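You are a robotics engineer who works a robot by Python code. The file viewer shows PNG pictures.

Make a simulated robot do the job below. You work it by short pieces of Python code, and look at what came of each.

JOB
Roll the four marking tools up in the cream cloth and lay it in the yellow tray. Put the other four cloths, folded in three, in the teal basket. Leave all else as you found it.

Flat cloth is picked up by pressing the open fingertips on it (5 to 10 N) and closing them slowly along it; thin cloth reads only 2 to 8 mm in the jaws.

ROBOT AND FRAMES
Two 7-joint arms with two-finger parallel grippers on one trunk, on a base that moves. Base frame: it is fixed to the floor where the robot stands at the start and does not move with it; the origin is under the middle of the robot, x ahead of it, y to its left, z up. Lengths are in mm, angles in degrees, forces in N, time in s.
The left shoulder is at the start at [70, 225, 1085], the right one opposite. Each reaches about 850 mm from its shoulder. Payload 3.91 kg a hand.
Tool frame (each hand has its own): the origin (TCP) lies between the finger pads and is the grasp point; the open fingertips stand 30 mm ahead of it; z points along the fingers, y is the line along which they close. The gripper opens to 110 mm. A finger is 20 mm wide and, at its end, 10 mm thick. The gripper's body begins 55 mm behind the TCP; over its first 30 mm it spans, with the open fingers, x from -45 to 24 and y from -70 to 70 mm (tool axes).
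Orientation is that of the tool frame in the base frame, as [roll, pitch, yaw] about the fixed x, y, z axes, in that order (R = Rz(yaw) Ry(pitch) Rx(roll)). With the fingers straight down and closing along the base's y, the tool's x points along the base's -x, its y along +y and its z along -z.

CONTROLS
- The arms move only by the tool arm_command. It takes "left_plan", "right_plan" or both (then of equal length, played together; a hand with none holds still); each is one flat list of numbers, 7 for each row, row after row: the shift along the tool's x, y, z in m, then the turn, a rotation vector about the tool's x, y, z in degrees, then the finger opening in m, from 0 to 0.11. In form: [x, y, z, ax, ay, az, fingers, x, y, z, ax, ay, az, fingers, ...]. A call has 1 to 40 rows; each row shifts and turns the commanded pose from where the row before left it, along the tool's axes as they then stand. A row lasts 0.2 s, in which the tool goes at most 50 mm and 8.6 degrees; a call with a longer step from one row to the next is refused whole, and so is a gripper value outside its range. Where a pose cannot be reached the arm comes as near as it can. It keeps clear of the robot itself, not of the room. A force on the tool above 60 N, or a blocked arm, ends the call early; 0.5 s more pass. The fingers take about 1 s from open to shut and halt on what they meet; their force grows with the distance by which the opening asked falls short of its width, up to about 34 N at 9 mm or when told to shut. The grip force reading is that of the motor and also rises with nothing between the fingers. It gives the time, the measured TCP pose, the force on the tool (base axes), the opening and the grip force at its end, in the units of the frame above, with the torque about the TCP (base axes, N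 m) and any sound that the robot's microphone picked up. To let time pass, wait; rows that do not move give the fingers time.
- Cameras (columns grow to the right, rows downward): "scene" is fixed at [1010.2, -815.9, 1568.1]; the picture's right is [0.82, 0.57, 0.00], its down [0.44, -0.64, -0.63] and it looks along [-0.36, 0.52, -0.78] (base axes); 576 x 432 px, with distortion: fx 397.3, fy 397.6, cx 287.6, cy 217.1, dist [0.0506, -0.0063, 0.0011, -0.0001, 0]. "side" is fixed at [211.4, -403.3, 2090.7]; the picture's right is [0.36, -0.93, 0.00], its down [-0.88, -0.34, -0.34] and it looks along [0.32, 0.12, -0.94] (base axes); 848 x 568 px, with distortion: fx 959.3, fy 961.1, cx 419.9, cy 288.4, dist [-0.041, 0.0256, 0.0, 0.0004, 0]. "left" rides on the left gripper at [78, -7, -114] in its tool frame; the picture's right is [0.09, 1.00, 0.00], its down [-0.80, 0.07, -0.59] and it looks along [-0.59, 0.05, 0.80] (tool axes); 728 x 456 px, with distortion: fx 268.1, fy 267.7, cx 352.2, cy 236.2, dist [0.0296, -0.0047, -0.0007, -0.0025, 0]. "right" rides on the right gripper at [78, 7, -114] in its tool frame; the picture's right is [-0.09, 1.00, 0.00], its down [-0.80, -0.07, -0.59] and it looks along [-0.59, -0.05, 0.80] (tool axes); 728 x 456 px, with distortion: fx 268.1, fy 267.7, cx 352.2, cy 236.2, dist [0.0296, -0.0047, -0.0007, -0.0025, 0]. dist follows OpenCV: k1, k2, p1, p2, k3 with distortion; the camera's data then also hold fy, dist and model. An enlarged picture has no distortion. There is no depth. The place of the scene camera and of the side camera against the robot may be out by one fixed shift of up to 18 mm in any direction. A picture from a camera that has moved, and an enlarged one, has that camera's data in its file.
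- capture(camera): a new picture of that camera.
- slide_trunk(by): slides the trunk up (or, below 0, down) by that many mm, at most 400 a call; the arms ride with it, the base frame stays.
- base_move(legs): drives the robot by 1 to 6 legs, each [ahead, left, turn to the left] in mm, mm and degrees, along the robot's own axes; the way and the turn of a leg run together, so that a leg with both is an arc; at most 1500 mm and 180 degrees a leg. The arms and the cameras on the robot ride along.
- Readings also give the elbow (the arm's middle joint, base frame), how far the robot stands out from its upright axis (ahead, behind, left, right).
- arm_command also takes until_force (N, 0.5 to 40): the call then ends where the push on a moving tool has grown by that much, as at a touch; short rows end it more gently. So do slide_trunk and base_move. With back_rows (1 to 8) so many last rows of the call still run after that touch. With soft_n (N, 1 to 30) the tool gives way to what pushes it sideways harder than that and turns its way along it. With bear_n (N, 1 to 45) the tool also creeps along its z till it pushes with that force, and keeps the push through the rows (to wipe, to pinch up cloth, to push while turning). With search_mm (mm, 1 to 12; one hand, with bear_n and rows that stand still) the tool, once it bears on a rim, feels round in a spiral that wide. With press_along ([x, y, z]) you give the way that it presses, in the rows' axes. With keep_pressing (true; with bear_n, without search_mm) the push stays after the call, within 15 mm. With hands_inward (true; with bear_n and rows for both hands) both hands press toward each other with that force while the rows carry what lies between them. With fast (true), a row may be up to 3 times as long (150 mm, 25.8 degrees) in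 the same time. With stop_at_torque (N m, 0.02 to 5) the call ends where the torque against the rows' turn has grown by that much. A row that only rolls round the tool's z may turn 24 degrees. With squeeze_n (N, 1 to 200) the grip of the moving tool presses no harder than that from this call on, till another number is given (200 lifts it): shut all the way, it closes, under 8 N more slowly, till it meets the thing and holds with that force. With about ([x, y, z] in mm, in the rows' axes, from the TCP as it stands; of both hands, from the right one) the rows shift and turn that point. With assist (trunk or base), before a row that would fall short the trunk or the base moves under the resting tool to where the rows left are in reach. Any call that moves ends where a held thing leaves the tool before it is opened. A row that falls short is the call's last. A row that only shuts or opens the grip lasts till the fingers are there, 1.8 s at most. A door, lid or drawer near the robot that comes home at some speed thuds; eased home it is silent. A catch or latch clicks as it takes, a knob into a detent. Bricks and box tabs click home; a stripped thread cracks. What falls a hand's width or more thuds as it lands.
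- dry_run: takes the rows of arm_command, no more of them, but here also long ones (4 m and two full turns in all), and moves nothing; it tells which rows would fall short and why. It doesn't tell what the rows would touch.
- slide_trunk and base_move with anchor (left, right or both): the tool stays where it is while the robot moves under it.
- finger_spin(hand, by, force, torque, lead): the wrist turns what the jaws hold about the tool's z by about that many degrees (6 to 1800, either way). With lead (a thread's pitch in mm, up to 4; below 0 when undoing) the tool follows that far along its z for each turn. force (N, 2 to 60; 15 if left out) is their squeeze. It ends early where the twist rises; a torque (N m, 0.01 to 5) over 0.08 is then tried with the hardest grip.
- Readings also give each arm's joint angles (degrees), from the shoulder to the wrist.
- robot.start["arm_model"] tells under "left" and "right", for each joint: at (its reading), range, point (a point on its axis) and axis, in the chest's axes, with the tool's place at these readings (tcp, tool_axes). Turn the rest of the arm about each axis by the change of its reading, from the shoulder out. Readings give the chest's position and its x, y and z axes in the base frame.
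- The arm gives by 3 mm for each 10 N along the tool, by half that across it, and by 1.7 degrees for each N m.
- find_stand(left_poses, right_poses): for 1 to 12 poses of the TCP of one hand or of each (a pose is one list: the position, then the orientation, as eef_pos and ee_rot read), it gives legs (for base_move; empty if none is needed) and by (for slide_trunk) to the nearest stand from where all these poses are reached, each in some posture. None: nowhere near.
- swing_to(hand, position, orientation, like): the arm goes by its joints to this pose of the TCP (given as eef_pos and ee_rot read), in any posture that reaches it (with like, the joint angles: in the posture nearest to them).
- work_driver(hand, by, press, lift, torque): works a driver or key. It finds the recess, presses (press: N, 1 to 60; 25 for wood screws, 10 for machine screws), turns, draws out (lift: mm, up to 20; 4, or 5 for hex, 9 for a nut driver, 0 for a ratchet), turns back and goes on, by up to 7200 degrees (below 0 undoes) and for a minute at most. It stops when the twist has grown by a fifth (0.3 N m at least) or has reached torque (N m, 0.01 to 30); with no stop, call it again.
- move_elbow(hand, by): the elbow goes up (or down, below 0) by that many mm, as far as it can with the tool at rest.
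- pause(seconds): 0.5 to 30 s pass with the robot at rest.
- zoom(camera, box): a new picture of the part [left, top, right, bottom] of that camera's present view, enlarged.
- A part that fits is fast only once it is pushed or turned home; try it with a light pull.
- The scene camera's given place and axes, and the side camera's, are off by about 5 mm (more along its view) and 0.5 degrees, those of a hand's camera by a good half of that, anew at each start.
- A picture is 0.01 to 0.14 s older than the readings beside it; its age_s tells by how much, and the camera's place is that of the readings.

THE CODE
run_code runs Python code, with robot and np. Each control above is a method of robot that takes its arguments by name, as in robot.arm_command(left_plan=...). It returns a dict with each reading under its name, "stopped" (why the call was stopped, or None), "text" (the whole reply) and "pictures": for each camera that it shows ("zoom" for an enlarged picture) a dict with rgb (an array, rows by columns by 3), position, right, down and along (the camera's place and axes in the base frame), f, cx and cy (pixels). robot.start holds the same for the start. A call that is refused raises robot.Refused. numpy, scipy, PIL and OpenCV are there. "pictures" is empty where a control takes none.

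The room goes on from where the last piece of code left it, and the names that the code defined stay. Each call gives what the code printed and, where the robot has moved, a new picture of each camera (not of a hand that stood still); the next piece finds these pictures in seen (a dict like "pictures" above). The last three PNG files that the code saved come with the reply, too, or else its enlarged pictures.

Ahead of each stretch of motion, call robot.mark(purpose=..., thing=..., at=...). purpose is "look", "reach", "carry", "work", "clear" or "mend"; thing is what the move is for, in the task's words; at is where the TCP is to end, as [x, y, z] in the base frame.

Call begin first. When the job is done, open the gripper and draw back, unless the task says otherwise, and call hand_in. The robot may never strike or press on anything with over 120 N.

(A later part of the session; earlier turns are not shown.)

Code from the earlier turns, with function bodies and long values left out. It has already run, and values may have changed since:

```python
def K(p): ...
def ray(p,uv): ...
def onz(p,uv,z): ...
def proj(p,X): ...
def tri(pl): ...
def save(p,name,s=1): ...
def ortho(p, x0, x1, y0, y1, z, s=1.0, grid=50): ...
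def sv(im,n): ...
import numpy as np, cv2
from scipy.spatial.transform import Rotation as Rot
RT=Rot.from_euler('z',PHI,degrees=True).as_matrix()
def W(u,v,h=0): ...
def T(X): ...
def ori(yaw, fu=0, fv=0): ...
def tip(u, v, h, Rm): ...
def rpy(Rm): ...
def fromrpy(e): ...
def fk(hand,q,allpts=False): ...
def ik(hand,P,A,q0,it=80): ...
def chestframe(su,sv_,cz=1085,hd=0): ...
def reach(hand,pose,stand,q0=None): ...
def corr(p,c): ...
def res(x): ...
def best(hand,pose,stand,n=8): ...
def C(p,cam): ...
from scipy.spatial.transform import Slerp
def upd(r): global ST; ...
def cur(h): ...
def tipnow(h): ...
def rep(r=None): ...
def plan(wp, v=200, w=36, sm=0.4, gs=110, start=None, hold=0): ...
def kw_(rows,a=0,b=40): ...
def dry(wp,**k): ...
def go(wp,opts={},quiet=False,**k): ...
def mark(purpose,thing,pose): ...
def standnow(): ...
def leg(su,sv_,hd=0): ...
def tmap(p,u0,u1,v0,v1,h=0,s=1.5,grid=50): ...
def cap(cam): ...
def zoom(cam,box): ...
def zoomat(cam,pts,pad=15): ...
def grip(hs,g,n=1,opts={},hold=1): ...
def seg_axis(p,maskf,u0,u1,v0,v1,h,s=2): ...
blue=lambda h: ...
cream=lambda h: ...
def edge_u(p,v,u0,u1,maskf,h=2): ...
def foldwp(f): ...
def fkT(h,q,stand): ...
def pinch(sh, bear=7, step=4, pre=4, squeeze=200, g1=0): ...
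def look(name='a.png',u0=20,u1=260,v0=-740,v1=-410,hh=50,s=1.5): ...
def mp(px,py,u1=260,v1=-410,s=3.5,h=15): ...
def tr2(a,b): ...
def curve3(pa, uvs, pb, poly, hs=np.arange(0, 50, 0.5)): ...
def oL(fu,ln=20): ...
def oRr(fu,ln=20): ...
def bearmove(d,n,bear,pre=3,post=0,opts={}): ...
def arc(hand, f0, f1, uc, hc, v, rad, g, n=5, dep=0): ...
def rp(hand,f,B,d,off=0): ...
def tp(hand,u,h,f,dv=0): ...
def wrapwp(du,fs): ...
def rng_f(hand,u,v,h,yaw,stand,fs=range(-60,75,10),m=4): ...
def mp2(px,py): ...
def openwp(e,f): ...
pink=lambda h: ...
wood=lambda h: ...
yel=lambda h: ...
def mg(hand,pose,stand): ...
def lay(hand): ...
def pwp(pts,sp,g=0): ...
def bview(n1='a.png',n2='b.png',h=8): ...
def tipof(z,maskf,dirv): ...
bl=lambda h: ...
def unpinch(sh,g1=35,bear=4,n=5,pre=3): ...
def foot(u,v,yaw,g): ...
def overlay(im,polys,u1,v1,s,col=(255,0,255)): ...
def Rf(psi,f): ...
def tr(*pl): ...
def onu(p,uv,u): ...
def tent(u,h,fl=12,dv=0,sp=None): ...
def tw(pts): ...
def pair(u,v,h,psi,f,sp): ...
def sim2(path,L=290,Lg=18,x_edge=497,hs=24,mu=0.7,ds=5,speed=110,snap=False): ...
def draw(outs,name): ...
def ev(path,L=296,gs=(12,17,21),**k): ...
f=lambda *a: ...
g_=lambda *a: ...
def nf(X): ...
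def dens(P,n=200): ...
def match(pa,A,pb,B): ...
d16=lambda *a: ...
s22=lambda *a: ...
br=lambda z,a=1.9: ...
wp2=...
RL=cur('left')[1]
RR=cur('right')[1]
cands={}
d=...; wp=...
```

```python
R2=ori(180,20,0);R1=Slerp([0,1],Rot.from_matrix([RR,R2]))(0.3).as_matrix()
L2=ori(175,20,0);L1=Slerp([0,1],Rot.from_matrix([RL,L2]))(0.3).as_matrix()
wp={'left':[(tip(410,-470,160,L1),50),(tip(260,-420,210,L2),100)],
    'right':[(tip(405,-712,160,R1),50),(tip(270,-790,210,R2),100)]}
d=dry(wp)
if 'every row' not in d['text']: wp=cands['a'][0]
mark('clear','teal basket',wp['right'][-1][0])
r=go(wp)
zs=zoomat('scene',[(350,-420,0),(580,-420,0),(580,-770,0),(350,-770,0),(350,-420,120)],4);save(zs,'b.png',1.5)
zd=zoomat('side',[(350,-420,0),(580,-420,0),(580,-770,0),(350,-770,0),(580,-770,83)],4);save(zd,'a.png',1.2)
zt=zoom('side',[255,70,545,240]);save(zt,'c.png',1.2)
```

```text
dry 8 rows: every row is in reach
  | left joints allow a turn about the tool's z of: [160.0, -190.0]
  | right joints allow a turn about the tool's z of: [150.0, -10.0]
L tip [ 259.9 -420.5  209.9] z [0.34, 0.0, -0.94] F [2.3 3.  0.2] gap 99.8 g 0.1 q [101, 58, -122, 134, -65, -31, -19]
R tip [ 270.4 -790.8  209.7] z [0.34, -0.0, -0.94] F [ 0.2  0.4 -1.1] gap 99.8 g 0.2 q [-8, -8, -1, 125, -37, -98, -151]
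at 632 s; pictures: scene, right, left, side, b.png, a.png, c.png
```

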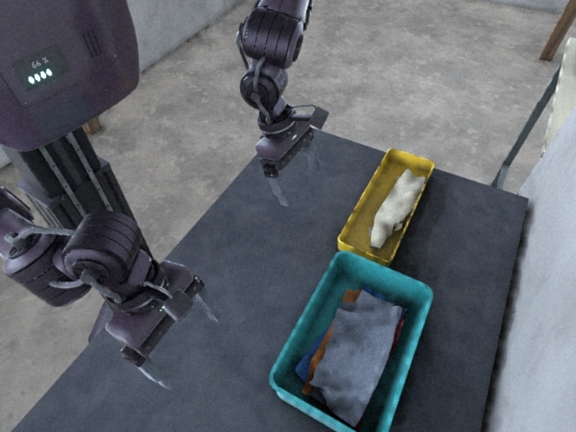

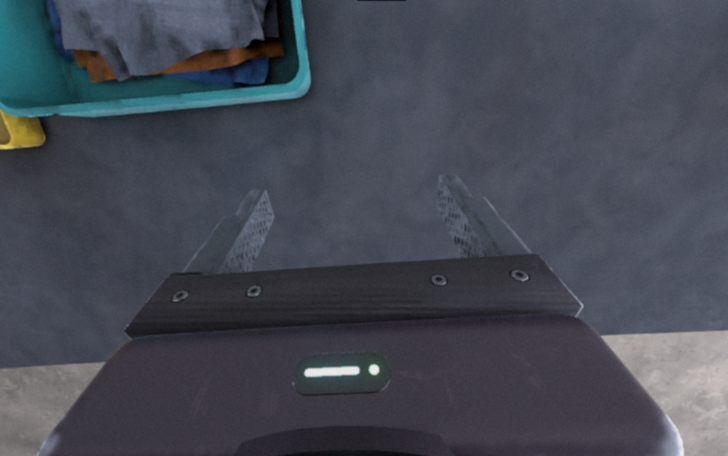

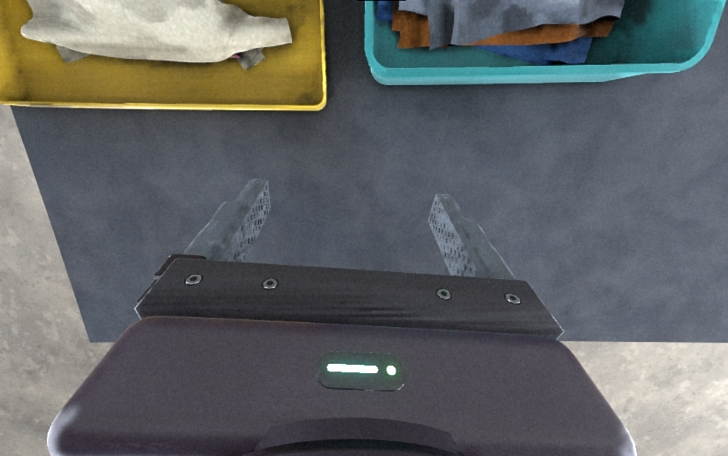

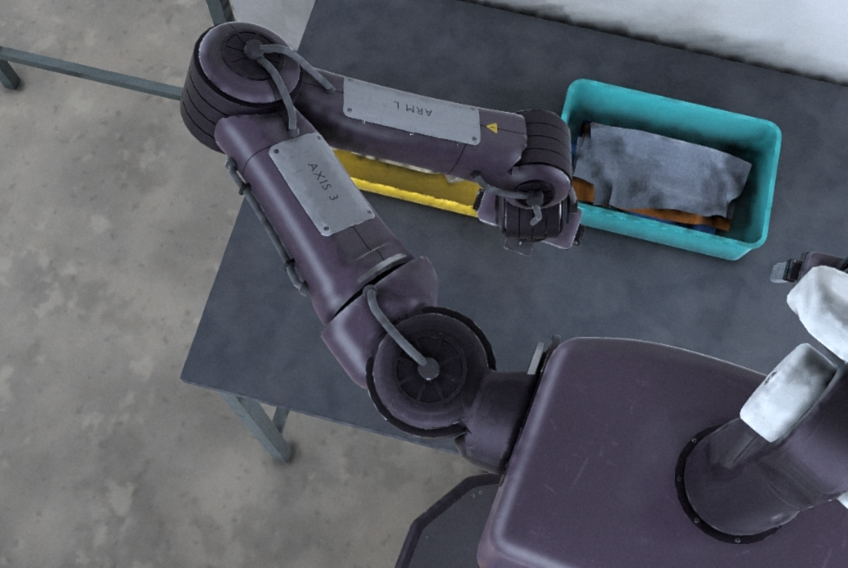

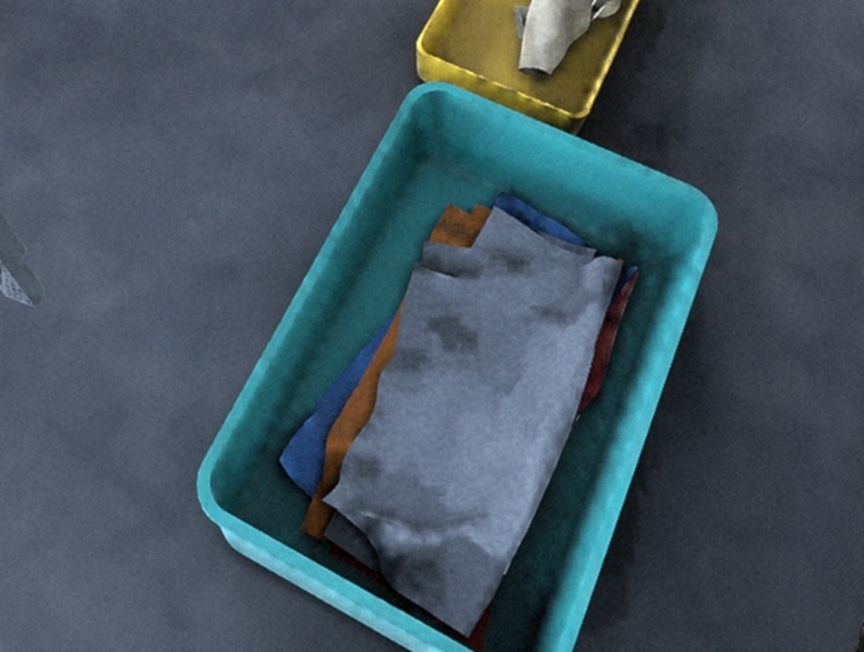

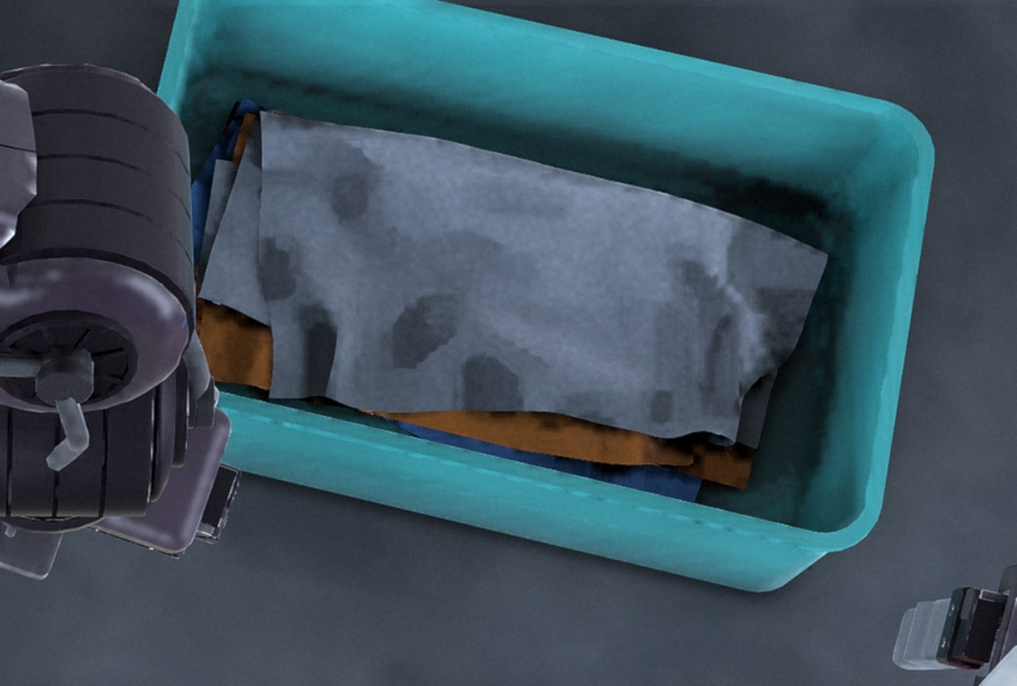

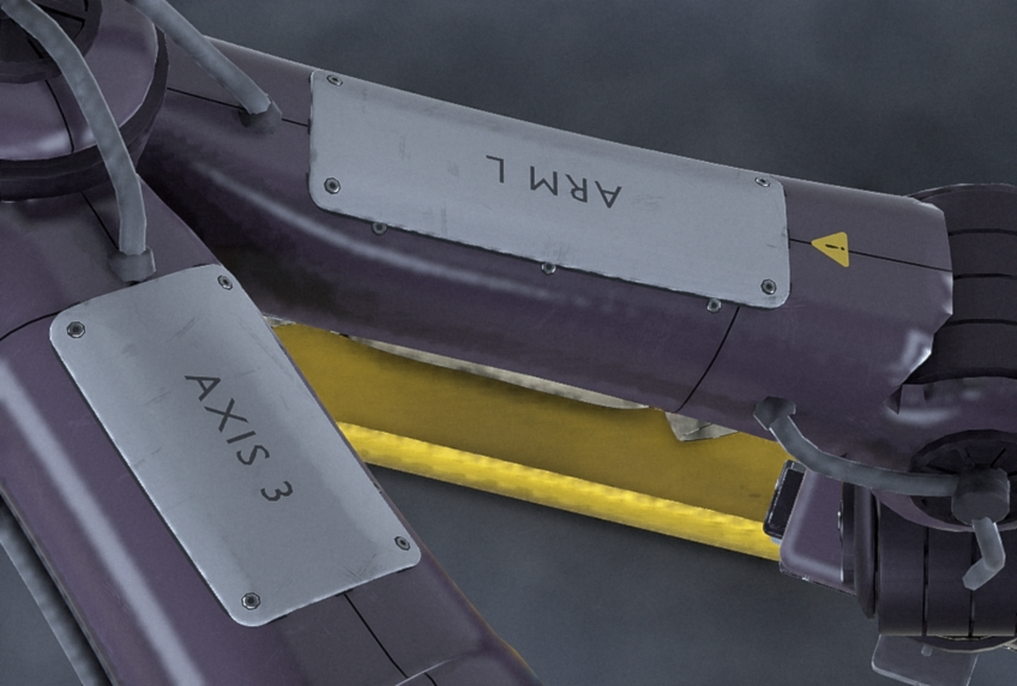

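```python
z=zoom('scene',[320,135,460,275]);save(z,'a.png',1.6)
z=zoom('left',[0,0,340,130]);save(z,'b.png',1.4)
```

```text
at 632 s; pictures: a.png, b.png
```

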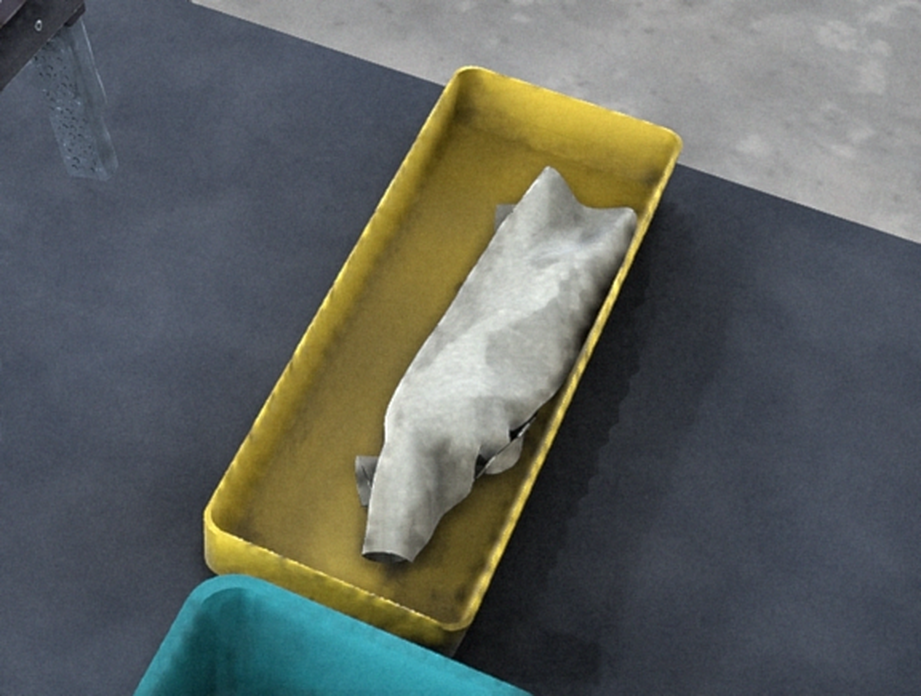

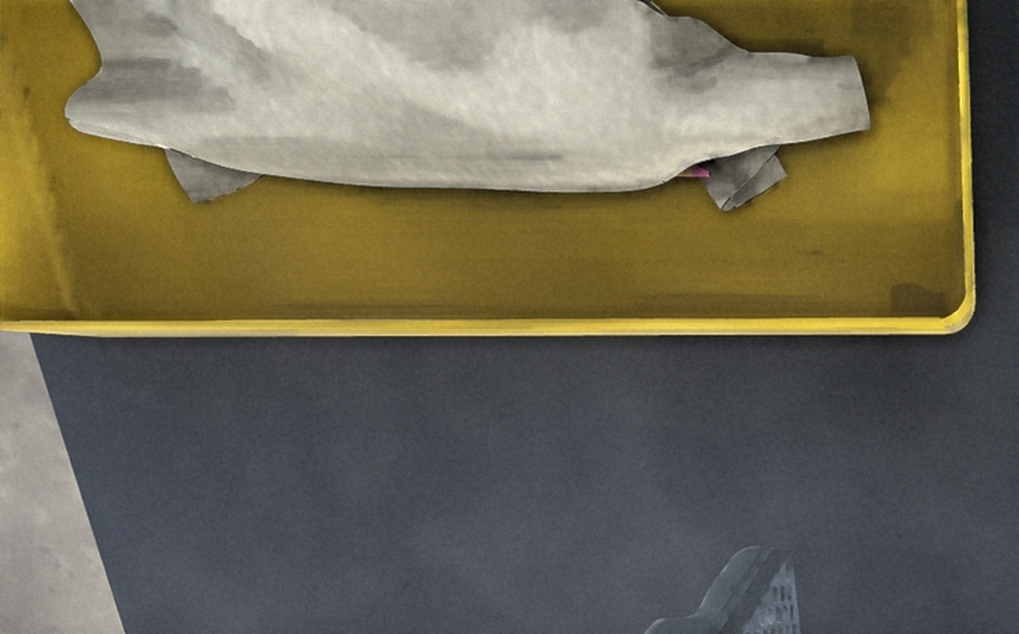

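Request:
hand_in()

```text
Handed in.
```

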